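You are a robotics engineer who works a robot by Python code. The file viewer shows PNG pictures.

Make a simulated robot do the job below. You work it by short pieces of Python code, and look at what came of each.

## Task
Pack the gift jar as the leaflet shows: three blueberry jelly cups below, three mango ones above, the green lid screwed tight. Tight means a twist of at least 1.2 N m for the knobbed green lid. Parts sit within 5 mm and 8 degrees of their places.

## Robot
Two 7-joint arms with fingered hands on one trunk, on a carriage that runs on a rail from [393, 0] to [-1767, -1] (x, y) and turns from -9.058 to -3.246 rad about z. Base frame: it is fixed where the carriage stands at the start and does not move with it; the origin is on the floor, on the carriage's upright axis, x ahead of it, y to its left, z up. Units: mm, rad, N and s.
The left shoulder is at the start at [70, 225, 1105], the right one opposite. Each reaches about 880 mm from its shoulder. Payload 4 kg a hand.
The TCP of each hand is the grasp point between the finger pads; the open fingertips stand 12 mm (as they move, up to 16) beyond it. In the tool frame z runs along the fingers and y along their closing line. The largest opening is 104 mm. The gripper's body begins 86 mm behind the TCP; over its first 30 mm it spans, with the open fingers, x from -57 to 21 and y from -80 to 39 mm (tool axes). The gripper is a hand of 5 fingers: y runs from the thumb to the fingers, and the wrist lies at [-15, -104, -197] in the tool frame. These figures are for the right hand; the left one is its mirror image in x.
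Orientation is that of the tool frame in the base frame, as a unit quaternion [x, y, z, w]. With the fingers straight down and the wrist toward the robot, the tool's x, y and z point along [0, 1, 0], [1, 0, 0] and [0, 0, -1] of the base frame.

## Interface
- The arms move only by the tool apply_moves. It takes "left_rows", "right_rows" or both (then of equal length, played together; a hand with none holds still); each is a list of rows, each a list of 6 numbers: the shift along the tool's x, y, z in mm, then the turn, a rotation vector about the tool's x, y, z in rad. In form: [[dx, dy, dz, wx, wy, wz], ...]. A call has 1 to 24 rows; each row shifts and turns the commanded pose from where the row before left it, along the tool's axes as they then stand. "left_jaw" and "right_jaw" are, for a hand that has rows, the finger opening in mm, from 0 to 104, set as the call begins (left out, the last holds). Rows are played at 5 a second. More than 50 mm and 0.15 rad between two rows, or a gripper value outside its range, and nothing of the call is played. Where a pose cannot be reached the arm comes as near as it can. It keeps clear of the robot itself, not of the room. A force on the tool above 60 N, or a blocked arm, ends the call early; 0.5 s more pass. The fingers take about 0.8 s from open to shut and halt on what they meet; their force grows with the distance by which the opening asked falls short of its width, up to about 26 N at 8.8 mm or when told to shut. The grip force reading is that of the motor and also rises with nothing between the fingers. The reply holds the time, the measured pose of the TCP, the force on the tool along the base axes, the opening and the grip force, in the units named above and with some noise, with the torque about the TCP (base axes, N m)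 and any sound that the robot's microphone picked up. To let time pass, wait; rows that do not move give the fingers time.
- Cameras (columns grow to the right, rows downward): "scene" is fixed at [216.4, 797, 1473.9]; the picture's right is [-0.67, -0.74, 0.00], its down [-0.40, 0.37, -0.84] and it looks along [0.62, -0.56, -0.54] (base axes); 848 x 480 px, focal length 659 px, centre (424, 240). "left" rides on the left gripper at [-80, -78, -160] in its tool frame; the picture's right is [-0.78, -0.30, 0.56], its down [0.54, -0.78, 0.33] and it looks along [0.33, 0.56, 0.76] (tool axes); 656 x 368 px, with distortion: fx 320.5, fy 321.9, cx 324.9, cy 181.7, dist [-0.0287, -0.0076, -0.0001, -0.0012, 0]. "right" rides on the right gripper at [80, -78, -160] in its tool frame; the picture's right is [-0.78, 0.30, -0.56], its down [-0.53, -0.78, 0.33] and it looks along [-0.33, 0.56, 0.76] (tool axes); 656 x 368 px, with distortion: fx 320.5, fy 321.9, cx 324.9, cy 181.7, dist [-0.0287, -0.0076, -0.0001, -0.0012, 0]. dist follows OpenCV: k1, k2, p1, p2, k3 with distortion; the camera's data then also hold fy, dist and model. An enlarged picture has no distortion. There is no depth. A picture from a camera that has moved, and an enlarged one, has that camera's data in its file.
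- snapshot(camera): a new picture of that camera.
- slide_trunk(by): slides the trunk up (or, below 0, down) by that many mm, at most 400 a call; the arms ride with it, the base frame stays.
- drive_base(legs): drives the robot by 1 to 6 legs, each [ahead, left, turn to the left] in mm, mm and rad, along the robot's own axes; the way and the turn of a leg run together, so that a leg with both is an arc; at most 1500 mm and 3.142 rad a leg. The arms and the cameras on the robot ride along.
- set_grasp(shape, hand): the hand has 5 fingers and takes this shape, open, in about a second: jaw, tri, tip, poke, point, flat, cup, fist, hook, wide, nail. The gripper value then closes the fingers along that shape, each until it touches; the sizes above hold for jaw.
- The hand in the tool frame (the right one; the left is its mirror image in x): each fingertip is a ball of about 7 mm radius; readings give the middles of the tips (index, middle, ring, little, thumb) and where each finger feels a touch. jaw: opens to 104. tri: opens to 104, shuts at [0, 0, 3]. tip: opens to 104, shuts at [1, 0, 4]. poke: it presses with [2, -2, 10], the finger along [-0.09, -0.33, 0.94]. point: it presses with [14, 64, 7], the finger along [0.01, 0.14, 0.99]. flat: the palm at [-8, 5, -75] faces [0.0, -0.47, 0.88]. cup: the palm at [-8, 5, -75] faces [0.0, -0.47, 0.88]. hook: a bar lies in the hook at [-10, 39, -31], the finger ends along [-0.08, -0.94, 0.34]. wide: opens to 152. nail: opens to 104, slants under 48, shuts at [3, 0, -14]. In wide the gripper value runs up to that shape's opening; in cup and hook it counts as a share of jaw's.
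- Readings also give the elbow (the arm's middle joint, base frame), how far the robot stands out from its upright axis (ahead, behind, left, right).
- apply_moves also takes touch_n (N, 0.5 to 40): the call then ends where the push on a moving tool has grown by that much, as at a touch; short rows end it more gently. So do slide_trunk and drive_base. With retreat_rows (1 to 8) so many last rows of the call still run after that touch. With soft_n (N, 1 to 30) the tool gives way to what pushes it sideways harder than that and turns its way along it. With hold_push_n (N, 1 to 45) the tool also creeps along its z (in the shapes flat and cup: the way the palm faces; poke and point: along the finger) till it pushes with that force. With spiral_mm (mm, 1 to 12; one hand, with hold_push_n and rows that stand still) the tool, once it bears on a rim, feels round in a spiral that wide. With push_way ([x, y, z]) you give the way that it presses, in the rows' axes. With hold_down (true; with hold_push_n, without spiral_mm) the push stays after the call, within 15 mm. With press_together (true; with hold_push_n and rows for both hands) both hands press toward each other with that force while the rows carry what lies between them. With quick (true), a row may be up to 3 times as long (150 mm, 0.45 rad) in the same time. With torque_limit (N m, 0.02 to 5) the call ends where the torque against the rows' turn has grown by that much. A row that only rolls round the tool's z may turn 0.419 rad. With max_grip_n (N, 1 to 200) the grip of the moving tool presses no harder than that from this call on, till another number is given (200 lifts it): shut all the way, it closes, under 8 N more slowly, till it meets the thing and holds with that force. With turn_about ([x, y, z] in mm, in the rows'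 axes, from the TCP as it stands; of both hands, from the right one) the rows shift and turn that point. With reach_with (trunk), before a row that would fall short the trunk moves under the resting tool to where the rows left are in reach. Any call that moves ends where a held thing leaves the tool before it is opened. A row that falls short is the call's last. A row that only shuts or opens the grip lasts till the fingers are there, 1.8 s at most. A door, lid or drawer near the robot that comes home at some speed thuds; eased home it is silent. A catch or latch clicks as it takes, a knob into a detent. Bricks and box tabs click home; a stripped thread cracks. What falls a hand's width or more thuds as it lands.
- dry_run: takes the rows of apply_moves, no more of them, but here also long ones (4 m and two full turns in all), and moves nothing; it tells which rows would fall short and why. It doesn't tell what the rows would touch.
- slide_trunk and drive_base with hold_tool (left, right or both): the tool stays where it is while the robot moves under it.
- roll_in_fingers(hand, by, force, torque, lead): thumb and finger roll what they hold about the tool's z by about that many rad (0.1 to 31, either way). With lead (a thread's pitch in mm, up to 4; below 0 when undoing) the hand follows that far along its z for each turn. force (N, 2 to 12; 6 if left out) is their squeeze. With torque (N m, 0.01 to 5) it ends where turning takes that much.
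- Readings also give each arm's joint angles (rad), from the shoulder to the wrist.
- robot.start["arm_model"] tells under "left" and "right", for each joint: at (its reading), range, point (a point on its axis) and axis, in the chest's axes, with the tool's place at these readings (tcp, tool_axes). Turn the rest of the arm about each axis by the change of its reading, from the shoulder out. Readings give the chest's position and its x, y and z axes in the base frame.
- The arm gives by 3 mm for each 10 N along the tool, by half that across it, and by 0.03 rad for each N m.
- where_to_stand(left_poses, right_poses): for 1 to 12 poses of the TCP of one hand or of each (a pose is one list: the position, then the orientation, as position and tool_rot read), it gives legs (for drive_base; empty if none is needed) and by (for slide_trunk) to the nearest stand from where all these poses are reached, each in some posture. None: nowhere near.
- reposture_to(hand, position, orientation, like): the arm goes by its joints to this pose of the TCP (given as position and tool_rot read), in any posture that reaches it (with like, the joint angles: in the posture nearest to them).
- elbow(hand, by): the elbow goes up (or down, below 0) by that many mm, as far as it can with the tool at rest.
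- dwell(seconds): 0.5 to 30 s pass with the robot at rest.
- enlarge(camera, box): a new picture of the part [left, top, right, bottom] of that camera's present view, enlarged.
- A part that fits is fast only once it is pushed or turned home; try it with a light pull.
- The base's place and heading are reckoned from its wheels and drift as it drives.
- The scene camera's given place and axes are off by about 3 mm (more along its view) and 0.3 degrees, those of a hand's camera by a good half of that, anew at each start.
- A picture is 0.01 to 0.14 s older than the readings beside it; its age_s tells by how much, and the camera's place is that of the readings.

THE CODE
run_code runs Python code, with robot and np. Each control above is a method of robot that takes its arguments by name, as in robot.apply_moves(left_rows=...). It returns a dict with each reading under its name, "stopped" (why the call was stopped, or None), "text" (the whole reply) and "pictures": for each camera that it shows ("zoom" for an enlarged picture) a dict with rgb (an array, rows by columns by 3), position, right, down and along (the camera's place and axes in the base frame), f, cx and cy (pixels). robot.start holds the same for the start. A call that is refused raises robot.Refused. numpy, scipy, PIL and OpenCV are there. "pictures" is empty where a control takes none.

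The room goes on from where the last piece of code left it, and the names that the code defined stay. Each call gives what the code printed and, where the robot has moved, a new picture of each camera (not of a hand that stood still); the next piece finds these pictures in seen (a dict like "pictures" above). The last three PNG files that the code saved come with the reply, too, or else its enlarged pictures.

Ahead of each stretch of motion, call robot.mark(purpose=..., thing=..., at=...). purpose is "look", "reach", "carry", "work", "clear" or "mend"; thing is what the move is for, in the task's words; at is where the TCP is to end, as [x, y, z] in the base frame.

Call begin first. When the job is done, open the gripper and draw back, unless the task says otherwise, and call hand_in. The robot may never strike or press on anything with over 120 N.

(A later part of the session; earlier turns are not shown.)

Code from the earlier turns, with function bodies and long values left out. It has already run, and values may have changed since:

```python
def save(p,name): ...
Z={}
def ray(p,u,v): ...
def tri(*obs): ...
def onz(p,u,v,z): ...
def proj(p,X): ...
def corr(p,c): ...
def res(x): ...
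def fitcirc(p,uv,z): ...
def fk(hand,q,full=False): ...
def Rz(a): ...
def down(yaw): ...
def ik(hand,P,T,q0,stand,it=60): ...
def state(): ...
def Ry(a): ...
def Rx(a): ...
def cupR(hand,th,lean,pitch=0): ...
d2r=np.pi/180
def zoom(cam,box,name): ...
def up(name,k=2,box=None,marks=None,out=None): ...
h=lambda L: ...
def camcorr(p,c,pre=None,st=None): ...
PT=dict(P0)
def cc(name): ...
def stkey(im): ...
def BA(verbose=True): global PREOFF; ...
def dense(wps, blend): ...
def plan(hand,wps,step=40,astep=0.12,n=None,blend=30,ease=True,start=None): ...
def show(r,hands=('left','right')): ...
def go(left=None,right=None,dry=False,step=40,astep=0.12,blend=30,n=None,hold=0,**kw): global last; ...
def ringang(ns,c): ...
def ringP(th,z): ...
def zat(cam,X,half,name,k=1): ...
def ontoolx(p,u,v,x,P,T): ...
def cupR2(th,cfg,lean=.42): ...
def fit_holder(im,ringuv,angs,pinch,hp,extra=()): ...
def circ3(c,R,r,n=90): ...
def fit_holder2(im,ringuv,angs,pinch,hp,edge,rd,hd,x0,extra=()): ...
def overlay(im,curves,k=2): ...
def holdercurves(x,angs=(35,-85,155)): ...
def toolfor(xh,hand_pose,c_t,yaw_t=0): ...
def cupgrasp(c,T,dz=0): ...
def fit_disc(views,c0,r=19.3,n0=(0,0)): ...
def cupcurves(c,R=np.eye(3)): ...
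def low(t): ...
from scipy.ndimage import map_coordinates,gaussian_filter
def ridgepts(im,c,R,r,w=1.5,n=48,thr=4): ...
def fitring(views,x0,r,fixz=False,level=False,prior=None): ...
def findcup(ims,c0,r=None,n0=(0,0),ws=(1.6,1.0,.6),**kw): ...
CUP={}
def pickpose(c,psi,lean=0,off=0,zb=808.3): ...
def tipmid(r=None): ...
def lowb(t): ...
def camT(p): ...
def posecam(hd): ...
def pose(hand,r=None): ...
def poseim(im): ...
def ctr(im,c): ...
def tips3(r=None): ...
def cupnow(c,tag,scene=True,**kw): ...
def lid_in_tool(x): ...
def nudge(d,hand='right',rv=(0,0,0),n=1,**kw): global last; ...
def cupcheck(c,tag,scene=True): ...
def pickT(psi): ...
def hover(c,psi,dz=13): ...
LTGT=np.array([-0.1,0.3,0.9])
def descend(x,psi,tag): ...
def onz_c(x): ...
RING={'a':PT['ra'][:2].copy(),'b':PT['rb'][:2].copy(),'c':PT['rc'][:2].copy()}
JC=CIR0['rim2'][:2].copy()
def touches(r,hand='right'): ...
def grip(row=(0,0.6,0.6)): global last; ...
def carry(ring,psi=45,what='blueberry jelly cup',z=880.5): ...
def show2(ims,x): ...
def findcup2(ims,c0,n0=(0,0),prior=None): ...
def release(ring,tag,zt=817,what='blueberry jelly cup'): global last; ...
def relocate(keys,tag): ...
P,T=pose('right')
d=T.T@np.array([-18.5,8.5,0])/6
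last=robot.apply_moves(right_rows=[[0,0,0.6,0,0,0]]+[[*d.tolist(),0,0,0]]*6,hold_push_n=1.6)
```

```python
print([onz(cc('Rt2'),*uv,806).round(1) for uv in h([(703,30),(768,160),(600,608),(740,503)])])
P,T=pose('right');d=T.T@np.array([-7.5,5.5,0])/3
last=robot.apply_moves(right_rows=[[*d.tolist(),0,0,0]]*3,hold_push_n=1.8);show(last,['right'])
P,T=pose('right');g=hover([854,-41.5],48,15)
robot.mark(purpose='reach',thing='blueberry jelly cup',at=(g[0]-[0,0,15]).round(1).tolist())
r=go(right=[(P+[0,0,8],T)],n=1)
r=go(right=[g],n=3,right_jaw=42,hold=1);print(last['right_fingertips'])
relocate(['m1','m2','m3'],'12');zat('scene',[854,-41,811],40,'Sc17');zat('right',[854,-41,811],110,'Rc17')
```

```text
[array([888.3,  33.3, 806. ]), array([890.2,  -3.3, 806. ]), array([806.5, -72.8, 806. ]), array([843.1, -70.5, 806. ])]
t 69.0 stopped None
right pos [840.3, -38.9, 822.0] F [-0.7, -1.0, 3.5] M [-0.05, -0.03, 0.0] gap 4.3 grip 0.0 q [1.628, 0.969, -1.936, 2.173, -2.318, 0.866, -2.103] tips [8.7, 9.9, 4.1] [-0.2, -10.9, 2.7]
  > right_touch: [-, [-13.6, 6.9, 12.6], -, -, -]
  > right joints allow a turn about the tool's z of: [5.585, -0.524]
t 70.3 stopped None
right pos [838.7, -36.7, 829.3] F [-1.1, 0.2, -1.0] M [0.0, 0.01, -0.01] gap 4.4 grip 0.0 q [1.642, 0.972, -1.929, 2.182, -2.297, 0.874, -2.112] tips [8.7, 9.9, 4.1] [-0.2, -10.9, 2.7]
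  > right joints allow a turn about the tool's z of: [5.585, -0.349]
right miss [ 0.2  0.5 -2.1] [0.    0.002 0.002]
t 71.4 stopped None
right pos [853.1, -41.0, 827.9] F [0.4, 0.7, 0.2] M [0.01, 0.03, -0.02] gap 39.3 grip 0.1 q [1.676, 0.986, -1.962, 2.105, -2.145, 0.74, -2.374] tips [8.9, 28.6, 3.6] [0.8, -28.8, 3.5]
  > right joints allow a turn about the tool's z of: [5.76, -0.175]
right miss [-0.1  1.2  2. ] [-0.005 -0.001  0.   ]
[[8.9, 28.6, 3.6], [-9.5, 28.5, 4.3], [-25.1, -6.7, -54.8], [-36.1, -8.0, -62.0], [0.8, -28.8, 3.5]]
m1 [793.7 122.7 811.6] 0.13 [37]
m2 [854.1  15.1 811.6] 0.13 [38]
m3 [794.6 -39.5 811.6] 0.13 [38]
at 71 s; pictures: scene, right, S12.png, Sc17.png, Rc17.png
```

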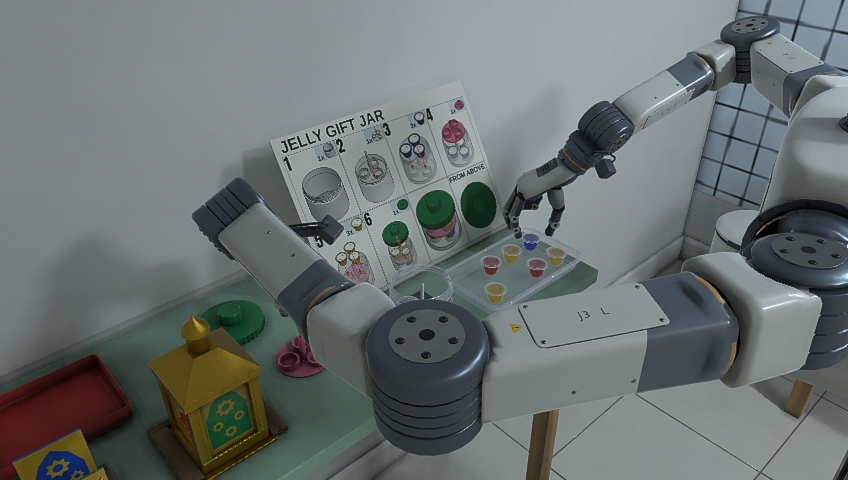

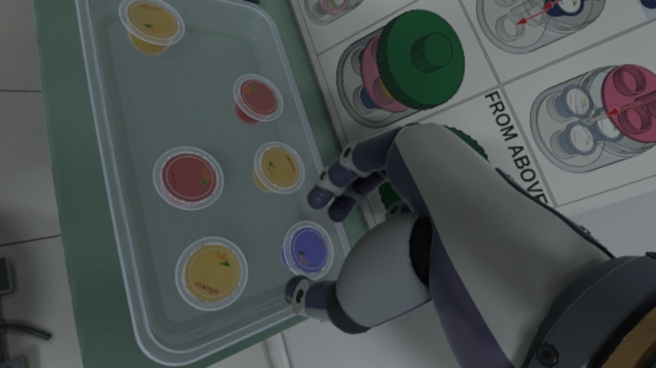

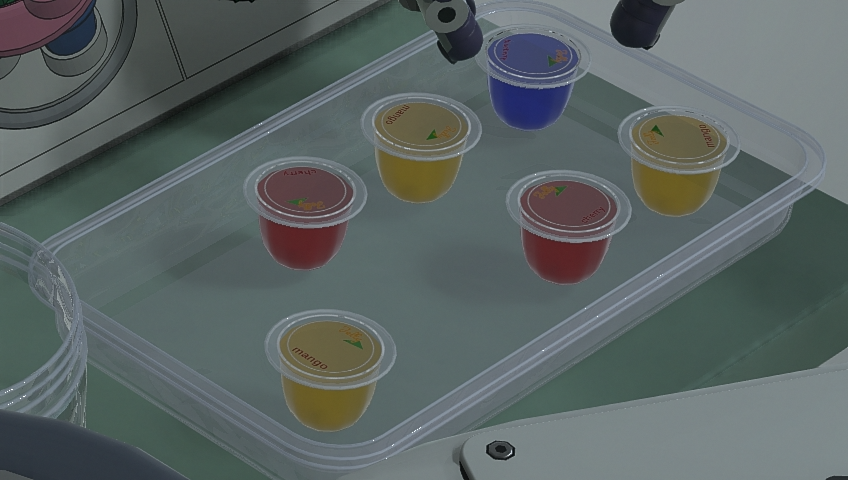

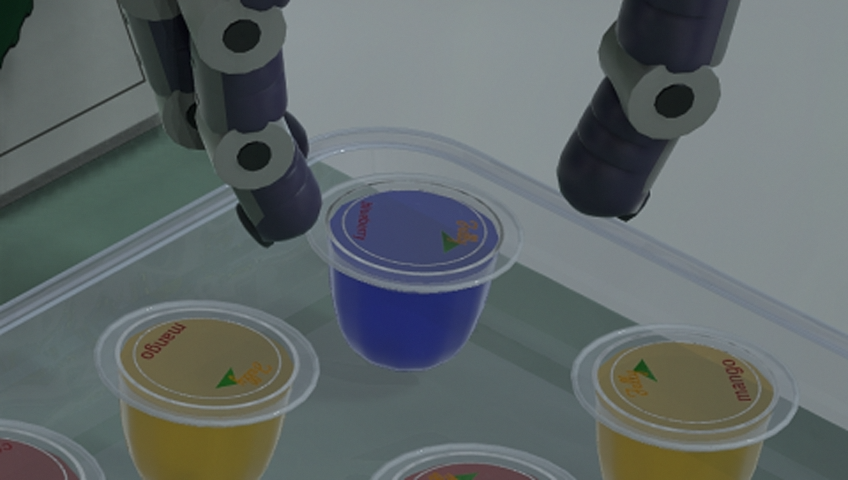

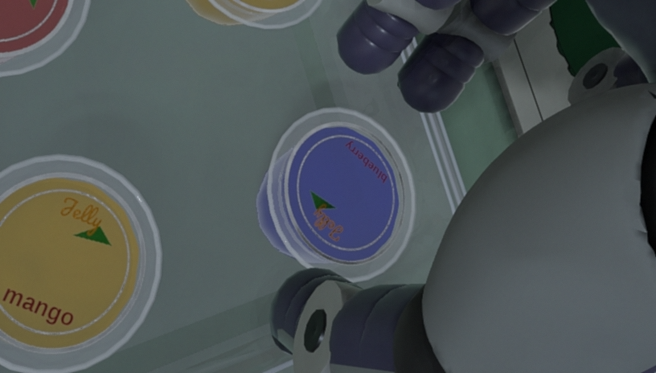

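```python
x,R,e,n_=findcup2(['Sc17','Rc17'],onz(cc('Sc17'),414,229,811.6));print(x[:3].round(1),(x[3:]/d2r).round(1),e,n_)
print('far',[onz(cc('Rc17'),*uv,806).round(1) for uv in[(422,120),(455,225)]],[onz(cc('Sc17'),*uv,806).round(1) for uv in[(0,338),(230,212)]])
print('right',[onz(cc('Rc17'),*uv,806).round(1) for uv in[(275,368)]],[onz(cc('Sc17'),*uv,806).round(1) for uv in[(520,204),(848,378),(520,180),(848,352)]])
c=onz_c(x)
for psi in(40,44,48,52,56):
    T=down(psi*d2r);t=[np.r_[c,0]+T@np.array(v) for v in[(8.9,28.0,0),(-9.5,28.0,0),(0.5,-29,0)]]
    print(psi,'middle x',t[1][0].round(1),'thumb y',t[2][1].round(1),'index to m2',(np.linalg.norm(t[0][:2]-CUP['m2'][:2])-19).round(1))
```

```text
[858.1 -43.6 811.3] [ 0.6 -0.2] 0.25 [34, 30, 48, 46]
far [array([889.3, -32.4, 806. ]), array([888.9, -58.9, 806. ])] [array([887.7,  30.3, 806. ]), array([888. , -29.9, 806. ])]
right [array([832.5, -72.6, 806. ])] [array([855. , -70.1, 806. ]), array([781.3, -68.3, 806. ]), array([860.1, -76.4, 806. ]), array([786.2, -74.8, 806. ])]
40 middle x 885.1 thumb y -61.4 index to m2 19.5
44 middle x 884.3 thumb y -62.9 index to m2 17.8
48 middle x 883.3 thumb y -64.4 index to m2 16.1
52 middle x 882.2 thumb y -65.7 index to m2 14.6
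56 middle x 881.0 thumb y -66.9 index to m2 13.3
at 71 s; pictures: none, as the robot has not moved
```

```python
def descend(x,psi,tag,lt=LTGT):
    T=pickT(psi);c=np.array([*onz_c(x),811.7]) ;tg=c-T@np.array(lt)
    go(right=[(tg+[0,0,7],T),(tg,T)],n=4,blend=3);return cupcheck(c,tag)
x,R=descend(x,50,'18',[-2.2,0.3,0.7])
```

```text
t 72.7 stopped None
right pos [856.8, -44.2, 811.8] F [0.2, 0.9, 1.0] M [-0.01, 0.03, -0.01] gap 40.6 grip 0.0 q [1.641, 0.986, -1.976, 2.077, -2.161, 0.682, -2.416] tips [8.9, 28.6, 3.6] [0.8, -28.8, 3.5]
  > right joints allow a turn about the tool's z of: [5.76, -0.175]
right miss [ 0.2 -1.4 -0.1] [ 0.002 -0.003 -0.002]
cup [856.3 -43.8 812.9] tilt [-11.9  -2. ] 0.32 [32, 30, 33, 13] tips z [809.4 808.7 808.1] lid in tool [-0.6 -0.1 -0.6]
at 73 s; pictures: scene, right, Rc18.png, Sc18.png
```

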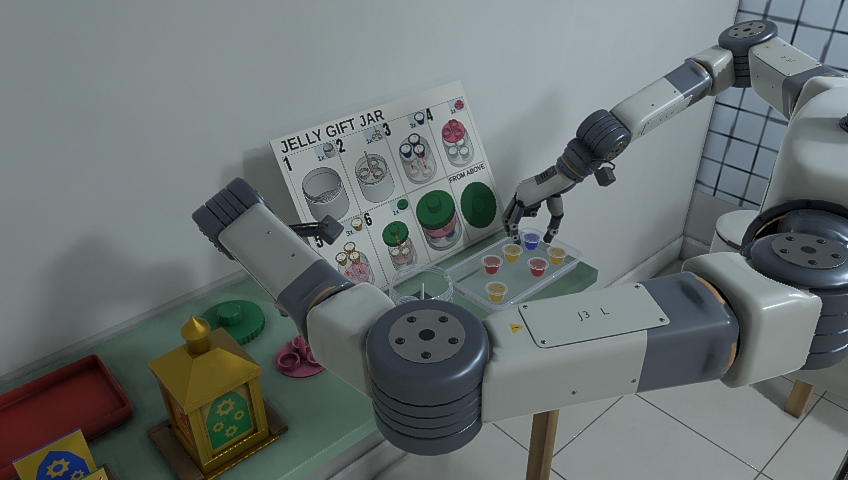

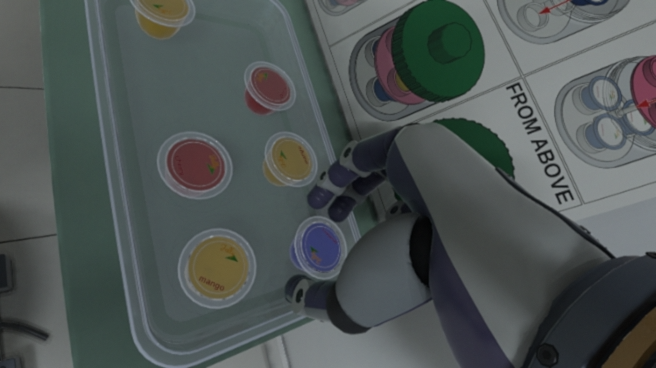

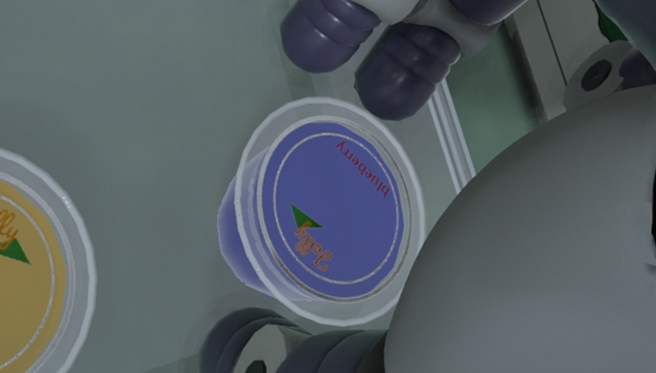

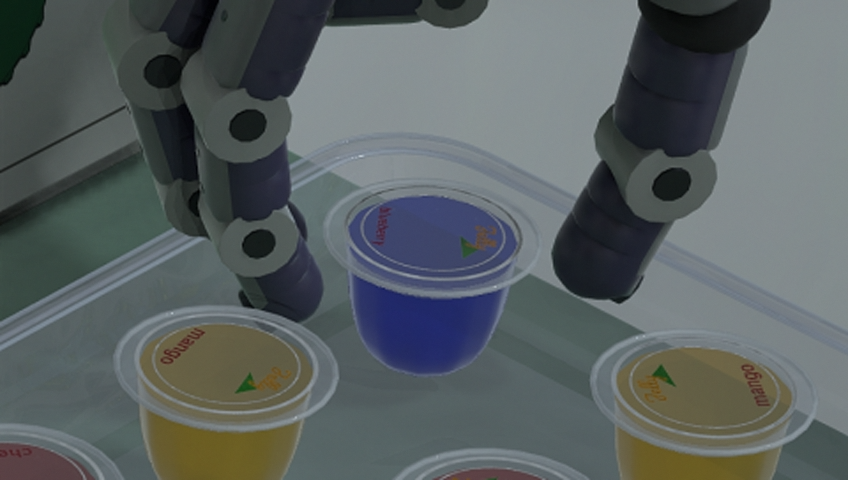

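```python
def findcup3(ims,c0,level=False):
    # coarse search for the lid centre on each picture, then the fine fit
    c0=np.array(c0,float);obs=[]
    for im in ims:
        p=cc(im);g=Z[im]['rgb'].astype(float);g=g.min(2)*.5+g.mean(2)*.5;s=np.linalg.norm(c0-p['position'])/p['f']
        g=np.clip(gaussian_filter(g,.15/s)-gaussian_filter(g,.7/s),-8,8);g=gaussian_filter(g,.15/s)
        uv=np.vstack([proj(p,circ3(c0,np.eye(3),12.2,60)),proj(p,circ3(c0-[0,0,1.3],np.eye(3),18.8,60))]);m=int(5/s);best=(-1e9,0,0)
        D=np.arange(-m,m+1);U,V=np.meshgrid(D,D)
        sc_=map_coordinates(g,[uv[:,1,None]+V.ravel()[None],uv[:,0,None]+U.ravel()[None]],order=1).mean(0);i=np.argmax(sc_)
        obs.append((p,*(proj(p,c0)[0]+[U.ravel()[i],V.ravel()[i]])))
    c=tri(*obs)[0] if len(obs)>1 else onz(*obs[0],c0[2])
    if abs(c[2]-c0[2])>2: c=np.mean([onz(*o,c0[2]+np.clip(c[2]-c0[2],-2,2)) for o in obs],0)
    return findcup2(ims,c)
def cupcheck(c,tag,scene=True):
    zat('right',c,90,'Rc'+tag);ims=['Rc'+tag]
    if scene: zat('scene',c,40,'Sc'+tag);ims.append('Sc'+tag)
    x,R,e,n_=findcup3(ims,c);P,T=pose('right')
    print('cup',x[:3].round(1),'tilt',(x[3:]/d2r).round(1),e,n_,'tips z',tips3()[:,2].round(1),'lid in tool',(T.T@(x[:3]-P)).round(1));return x,R
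x,R,e,n_=findcup3(['Rc18','Sc18'],[858,-44,811.6]);P,T=pose('right');print(x[:3].round(1),(x[3:]/d2r).round(1),e,n_,(T.T@(x[:3]-P)).round(1));show2(['Rc18','Sc18'],x)
```

```text
[858.7 -46.8 810.7] [-0.2 -0.1] 0.26 [48, 45, 34, 28] [-4.4 -0.8  1.6]
at 73 s; pictures: ov.png
```

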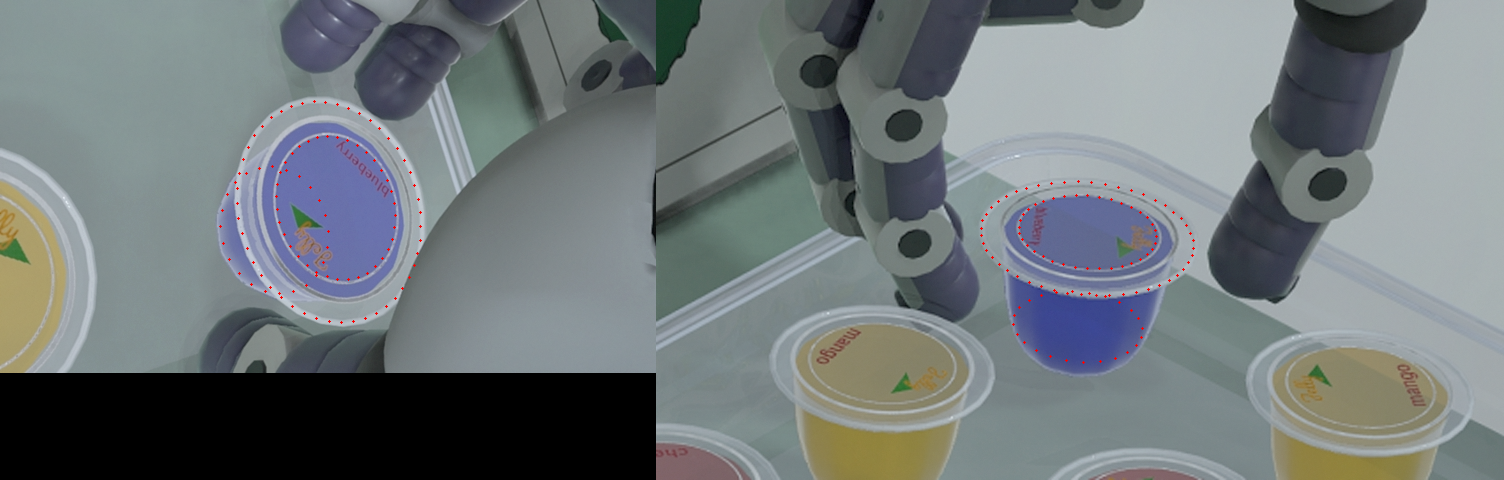

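```python
nt=grip((-2.4,-0.8,0));x,R=cupcheck([858.3,-46.3,811.6],'19');P,T=pose('right');LH=T.T@(x[:3]-P)
if nt==3 and np.hypot(*x[3:])<0.1:
    carry(RING['c']+[0,0.1],z=880);P,T=pose('right');x,R=cupcheck(P+T@LH,'20');zat('right',[*JC,835],150,'Rj7',2)
```

```text
t 73.8 stopped None
right pos [857.6, -44.0, 812.2] F [0.0, 0.8, 0.7] M [0.0, 0.01, 0.0] gap 34.7 grip 3.3 q [1.641, 0.99, -1.977, 2.072, -2.155, 0.679, -2.424] tips [9.4, 23.3, 3.2] [0.3, -25.0, 2.7]
  > left_mean force: [0.12, -0.01, 0.11]
  > right_mean force: [0.35, -0.35, -0.05]
  > right_touch: [-, [-8.0, 18.4, 4.0], -, -, [0.2, -18.4, 2.7]]
  > right joints allow a turn about the tool's z of: [5.76, -0.175]
cup [859.7 -46.2 810.9] tilt [ 1.1 -0.5] 0.33 [48, 46, 34, 35] tips z [808.8 808.4 808.2] lid in tool [-2.4 -0.9  0.5]
at 74 s; pictures: scene, right, Rc19.png, Sc19.png
```

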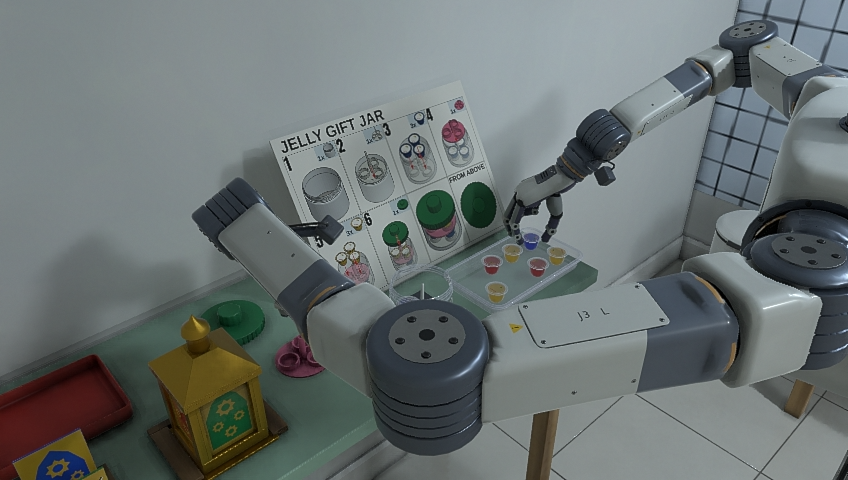

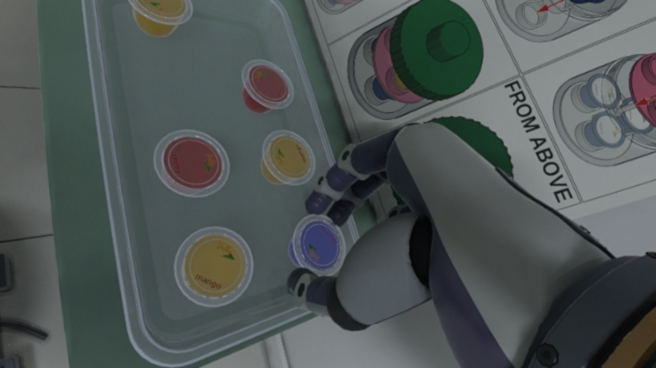

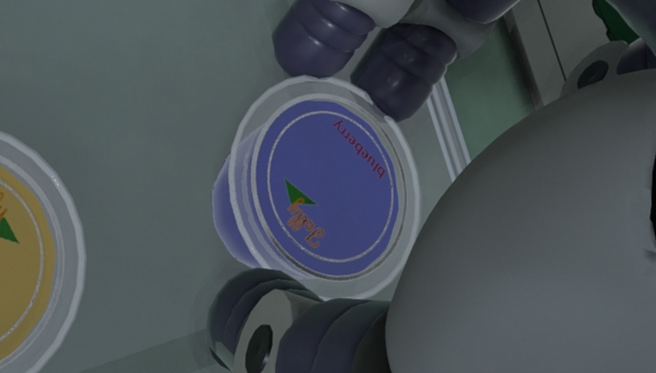

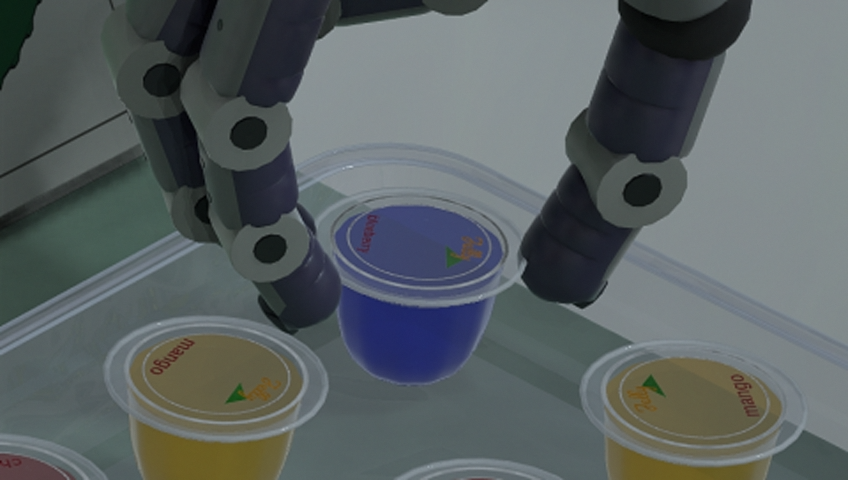

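```python
LH=np.array([-1.8,-0.9,0.0])
carry(RING['c']+[0,0.1],z=880);P,T=pose('right');x,R=cupcheck(P+T@LH,'20');show2(['Rc20','Sc20'],x);zat('right',[*JC,835],150,'Rj7',2)
```

```text
t 77.4 stopped None
right pos [833.4, 223.3, 880.9] F [-0.3, 0.3, -0.3] M [-0.03, -0.02, -0.02] gap 33.8 grip 3.2 q [1.709, 0.199, -1.819, 1.689, -2.08, 0.981, -1.986] tips [9.3, 22.1, 3.9] [0.3, -25.0, 2.7]
  > right_touch: [-, [-9.1, 18.3, 4.4], -, -, [-0.5, -17.7, 2.9]]
  > right joints allow a turn about the tool's z of: [1.92, -0.524]
right miss [-4.1 -1.3  0.8] [-0.002 -0.001  0.001]
cup [833.8 221.6 880.8] tilt [-0.7 -0.3] 0.27 [48, 43, 43, 34] tips z [877.4 877.7 877.6] lid in tool [-2.6 -0.6  0.1]
at 77 s; pictures: scene, right, Sc20.png, ov.png, Rj7.png
```

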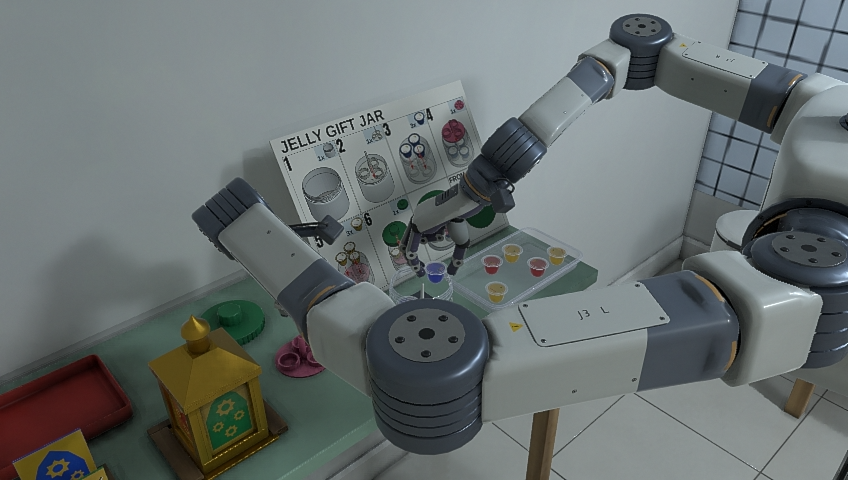

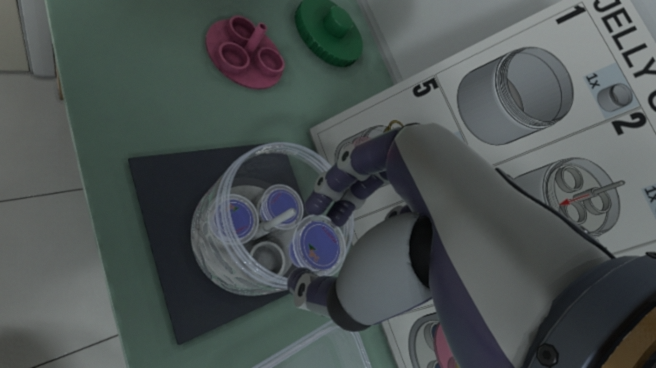

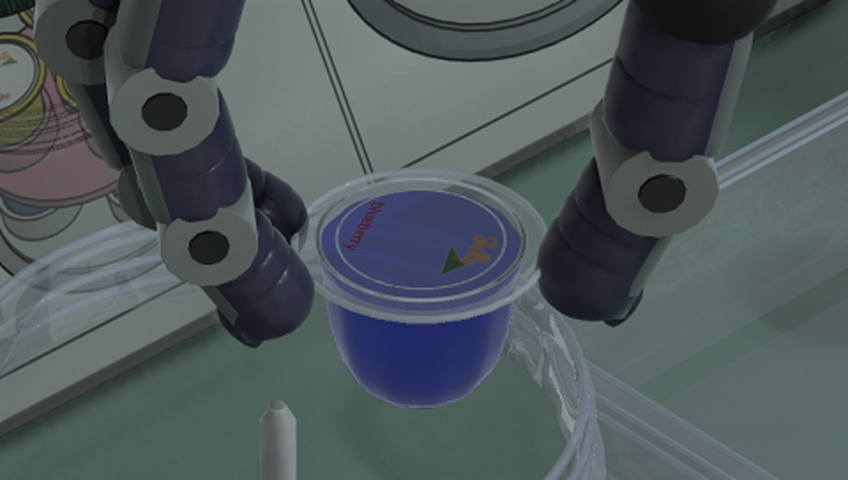

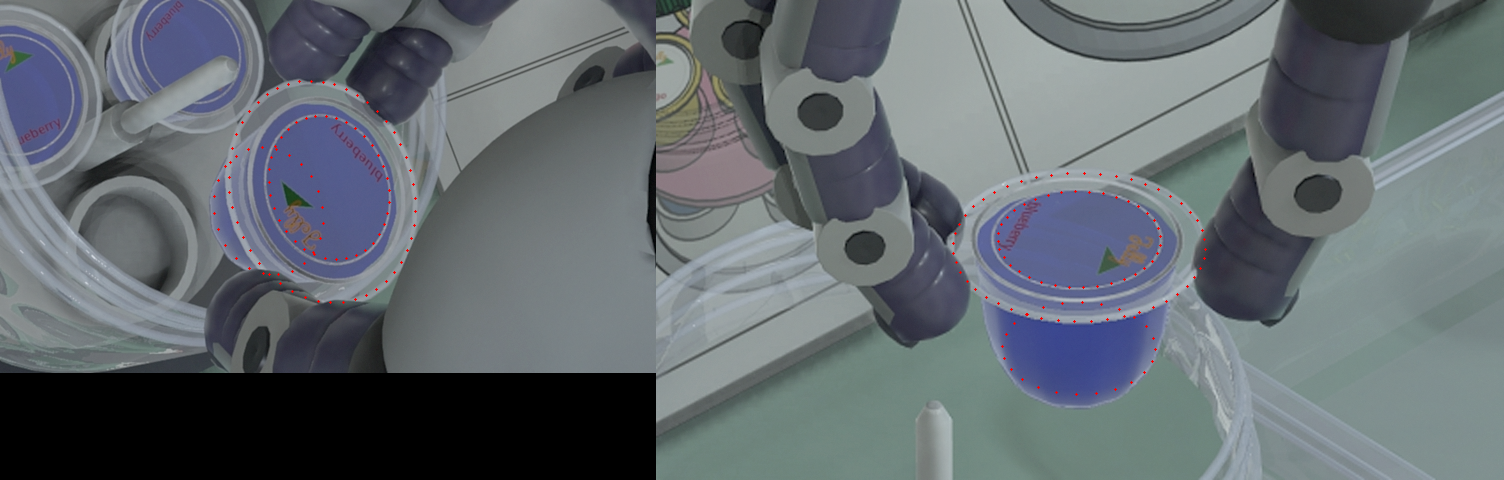

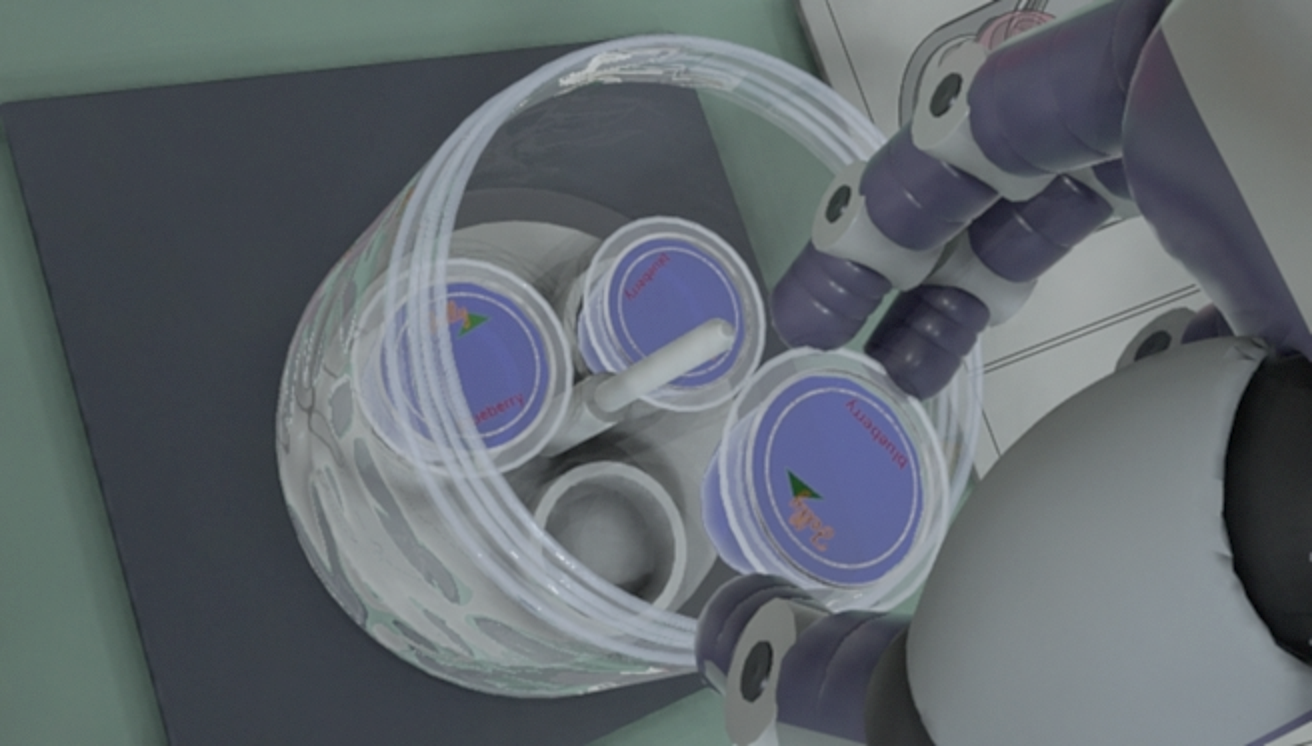

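```python
print('ring c',onz(cc('Rj7'),304.5,272,799.6).round(1),'sp',tri((cc('Rj7'),363,164),(cc('Sc20'),278,404)),PT['sp'])
LH=np.array([-2.6,-0.6,0.1])
nudge([2.9,1.7,-1.3],n=2)
P,T=pose('right');x,R=cupcheck(P+T@LH,'21')
```

```text
ring c [836.9 224.  799.6] sp (array([835.6, 248.5, 862.7]), [0.3, 0.3]) [836.5192 247.8941 862.329 ]
t 78.2 stopped None
right pos [836.0, 224.7, 879.1] F [0.4, 0.5, 0.9] M [-0.03, -0.01, 0.03] gap 33.6 grip 2.6 q [1.705, 0.195, -1.82, 1.676, -2.079, 0.976, -1.995] tips [9.3, 22.1, 3.9] [-1.1, -25.3, 3.3]
  > right_touch: [-, [-9.0, 17.4, 3.9], -, -, [-1.6, -19.7, 3.0]]
  > right joints allow a turn about the tool's z of: [1.92, -0.524]
moved [ 4.   0.2 -2.1]
cup [838.4 221.2 877.8] tilt [-0.6  1.6] 0.24 [48, 44, 44, 30] tips z [875.3 875.7 875. ] lid in tool [-3.4 -0.6  0.9]
at 78 s; pictures: scene, right, Rc21.png, Sc21.png
```

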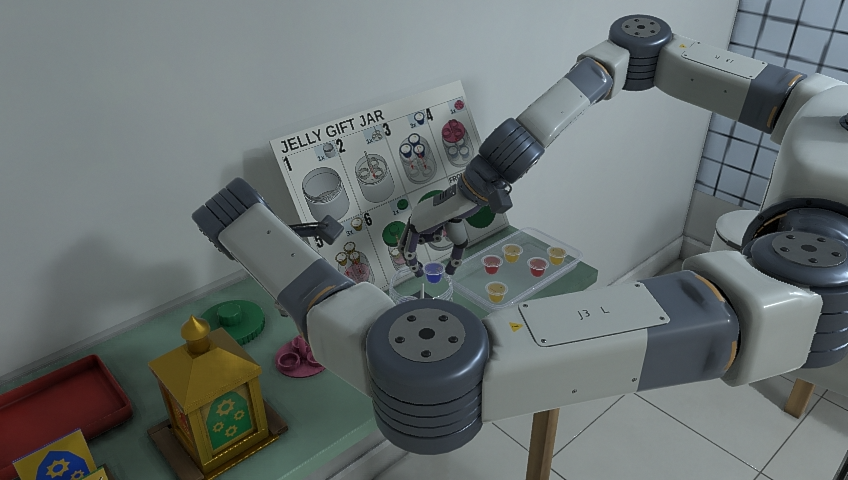

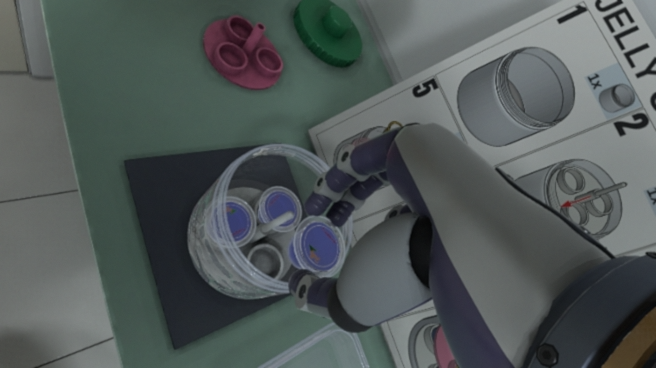

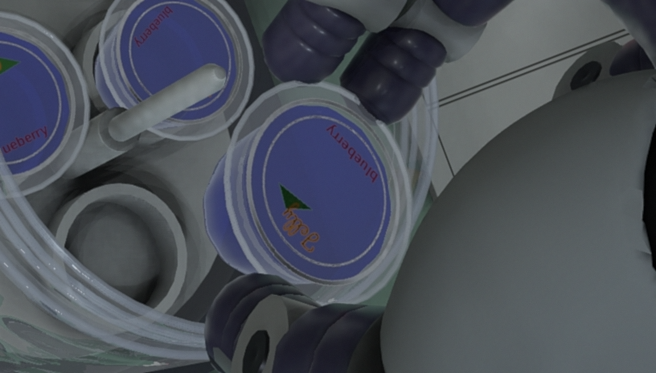

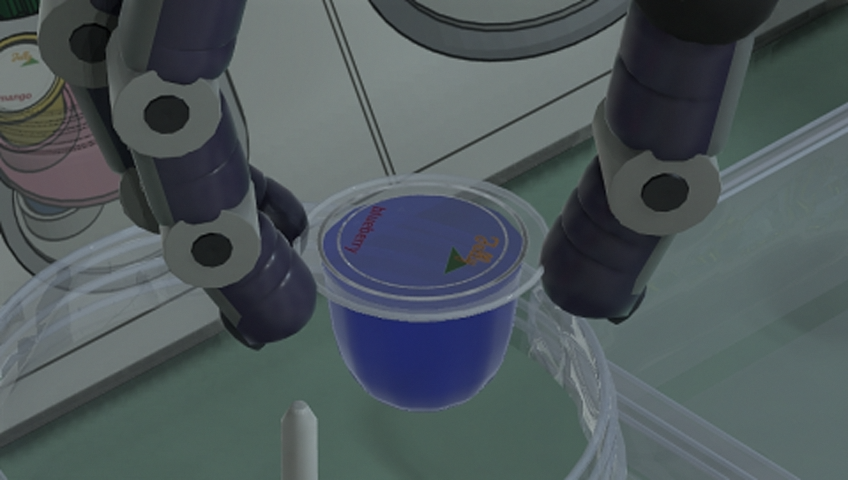

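```python
print('ring c',onz(cc('Rc21'),121,254,799.6).round(1),'sp',tri((cc('Rc21'),218,74),(cc('Sc21'),300,404)),'cup',x[:3].round(1))
sp=PT['sp']
for im,uv in(('Rc21',(218,74)),('Sc21',(300,404))):
    s_=onz(cc(im),*uv,862.4);cu=onz(cc(im),*proj(cc(im),x[:3])[0],878.3);print(im,'spindle',s_.round(1),'cup - spindle',(cu-s_).round(1))
print('wanted',RING['c']-sp[:2])
```

```text
ring c [837.2 222.7 799.6] sp (array([836.8, 247. , 861. ]), [0.5, 0.5]) cup [838.4 221.2 877.8]
Rc21 spindle [835.3 246.6 862.4] cup - spindle [  2.8 -25.4  15.9]
Sc21 spindle [836.2 248.1 862.4] cup - spindle [  1.7 -26.4  15.9]
wanted [  0.5701 -24.715 ]
at 78 s; pictures: none, as the robot has not moved
```

```python
def relsp(x,tag,zs=862.4):
    # spindle tip near its expected place, found as the brightest blob end
    return None
nudge([-1.1,1.8,0],n=1)
P,T=pose('right');x,R=cupcheck(P+T@np.array([-3,-0.6,0.5]),'22')
```

```text
t 78.9 stopped None
right pos [835.6, 227.3, 878.7] F [-0.1, 0.6, -1.5] M [-0.01, -0.02, -0.01] gap 32.9 grip 3.6 q [1.705, 0.188, -1.82, 1.672, -2.079, 0.977, -1.993] tips [9.3, 22.1, 3.9] [-0.7, -24.0, 3.0]
  > right_touch: [[6.1, 15.3, 3.9], [-8.0, 19.9, 3.7], -, -, [0.1, -17.4, 3.2]]
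  > right joints allow a turn about the tool's z of: [1.92, -0.524]
moved [-0.2  3.6 -0.2]
cup [836.8 225.1 879.2] tilt [-0.8  1.1] 0.21 [48, 43, 43, 35] tips z [875.2 875.5 875.1] lid in tool [-2.2 -1.3 -0.6]
at 79 s; pictures: scene, Rc22.png, Sc22.png
```

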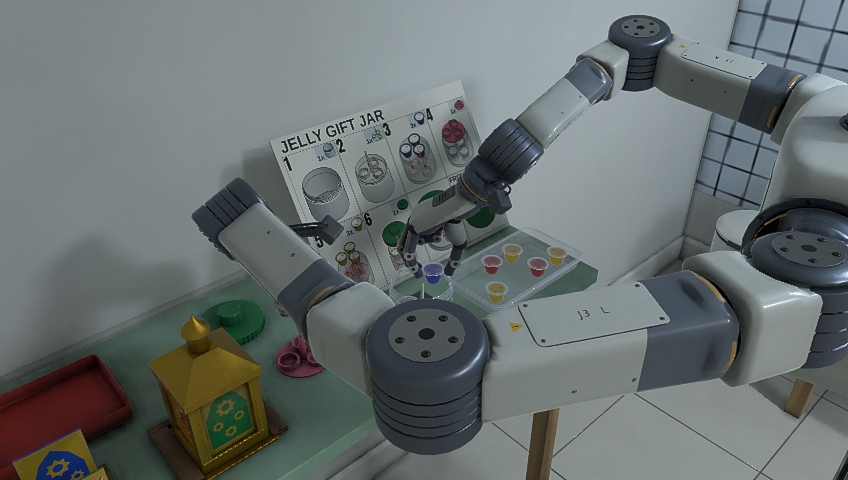

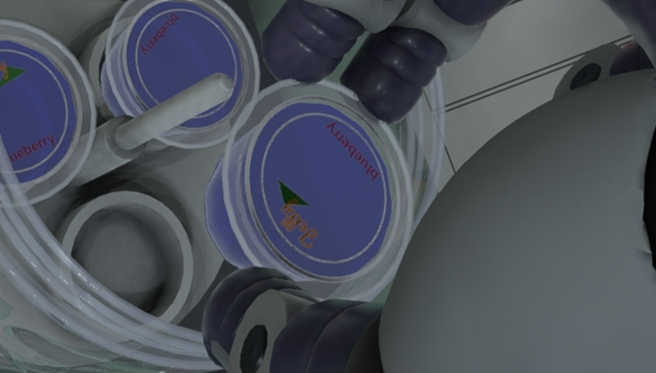

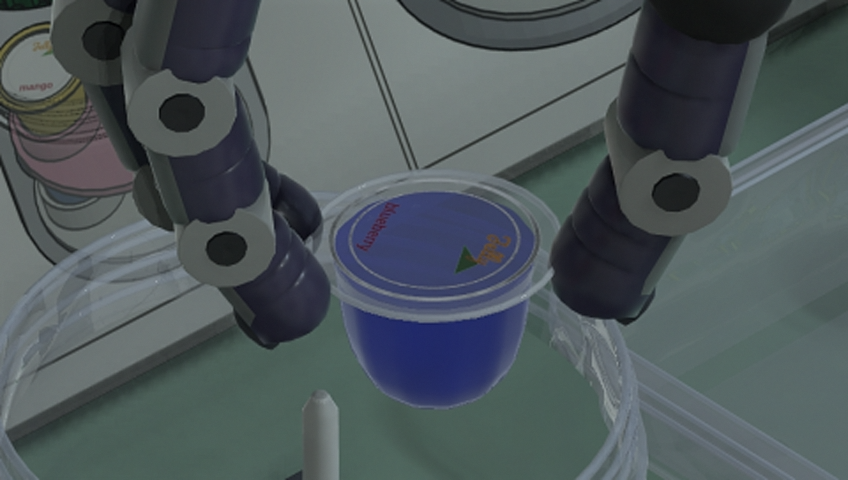

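```python
ds=[]
for im,uv in(('Rc22',(226,83)),('Sc22',(321,393))):
    s_=onz(cc(im),*uv,862.4);cu=onz(cc(im),*proj(cc(im),x[:3])[0],878.3);ds.append((cu-s_)[:2]);print(im,'cup - spindle',(cu-s_).round(1))
print('cup - ring',(onz(cc('Rc22'),*proj(cc('Rc22'),x[:3])[0],878.3)-onz(cc('Rc22'),126,262,799.6)).round(1))
d=np.mean(ds,0)
if 22.9<np.linalg.norm(d)<25.8 and abs(d[0]-0.6)<2: release(RING['c'],'8')
```

```text
Rc22 cup - spindle [  1.4 -23.2  15.9]
Sc22 cup - spindle [  1.4 -23.8  15.9]
cup - ring [-0.   0.7 78.7]
t 80.3 stopped None
right pos [835.5, 227.3, 878.7] F [0.1, -0.2, -0.1] M [-0.05, 0.03, -0.04] gap 53.4 grip 0.0 q [1.705, 0.188, -1.819, 1.672, -2.079, 0.977, -1.993] tips [9.1, 34.7, 4.3] [0.0, -34.3, 3.1]
  > left_mean force: [-0.02, -0.15, 0.08]
  > right_mean force: [0.14, 0.0, -0.08]
  > right joints allow a turn about the tool's z of: [1.92, -0.524]
seated [836.2 224.6 819.4] [1.3 1.8] 0.31 [48, 44, 27, 20]
at 80 s; pictures: scene, right, Rj8.png, Lj8.png
```

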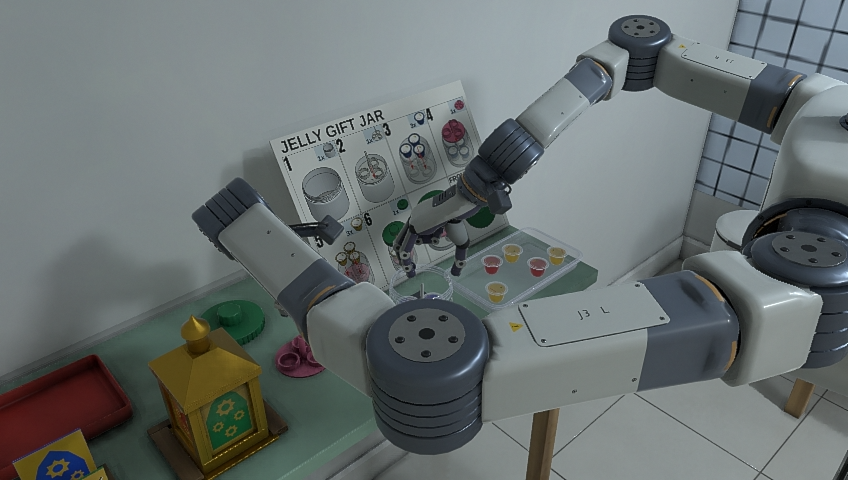

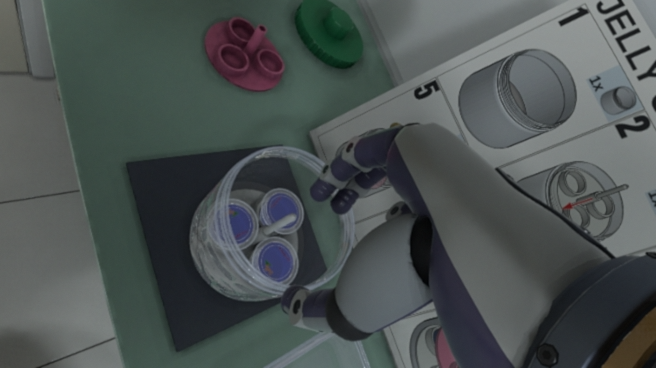

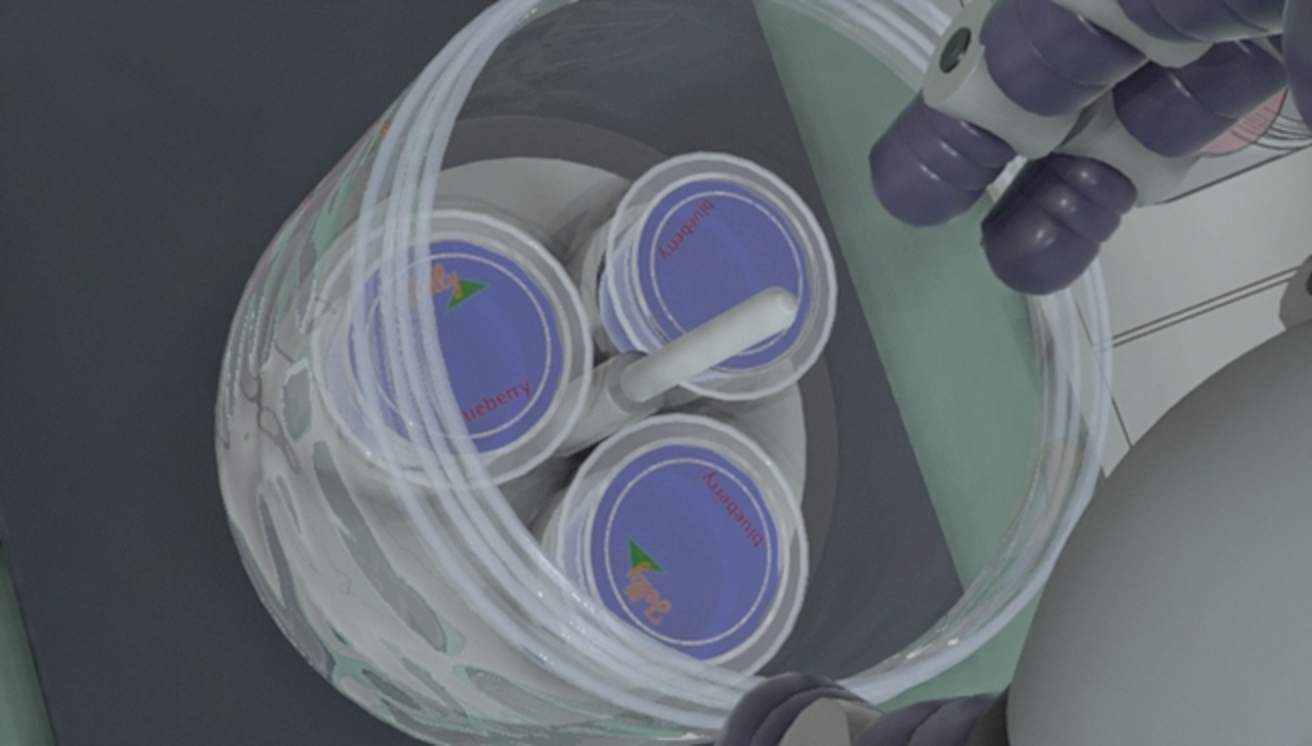

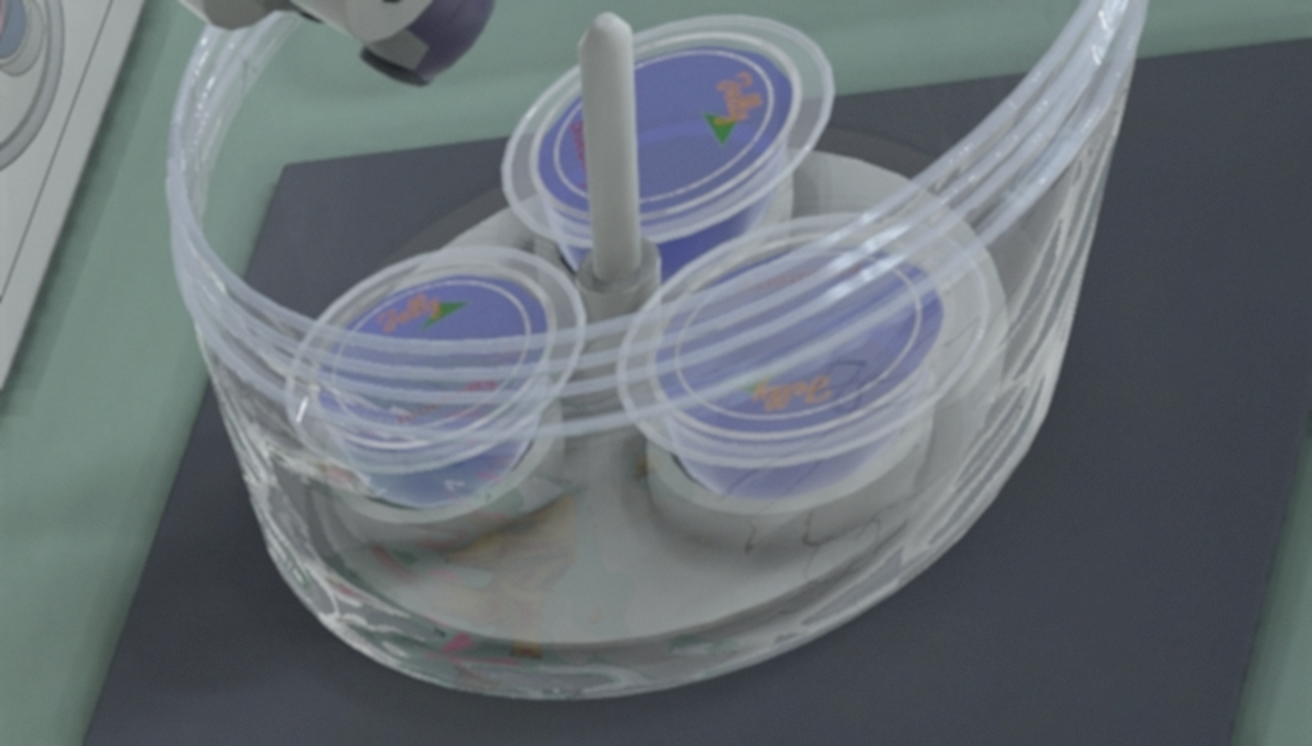

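```python
print('shoulder',tri((cc('Rj8'),317,192),(cc('Lj8'),309,133)),'tip',tri((cc('Rj8'),392,150),(cc('Lj8'),305,8)))
for k,ur,ul in(('a',(726,275),(433,350)),('b',(459,346),(800,330)),('c',(686,551),(668,126))):
    c,e=tri((cc('Rj8'),ur[0]/2,ur[1]/2),(cc('Lj8'),ul[0]/2,ul[1]/2))
    x,R,e2,n_=findcup2(['Rj8','Lj8'],c);print(k,c,e,x[:3].round(1),(x[3:]/d2r).round(1),e2,n_,'ring',RING[k].round(1))
show2(['Rj8','Lj8'],x)
```

```text
shoulder (array([837.7, 248.4, 818.2]), [0.8, 0.8]) tip (array([837.1, 248.5, 862.2]), [0.8, 0.8])
a [858.  260.  817.5] [0.8, 0.8] [858.1 261.  817. ] [-2.9 -0.9] 0.27 [38, 45, 26, 22] ring [857.1 261.1]
b [815.1 260.1 817.7] [0.6, 0.6] [815.7 260.4 817. ] [3.9 4. ] 0.23 [34, 46, 35, 38] ring [814.8 259.1]
c [837.4 224.4 817.3] [0.6, 0.6] [836.4 224.6 819.2] [1.3 1.6] 0.29 [48, 44, 23, 19] ring [837.1 223.2]
at 80 s; pictures: ov.png
```

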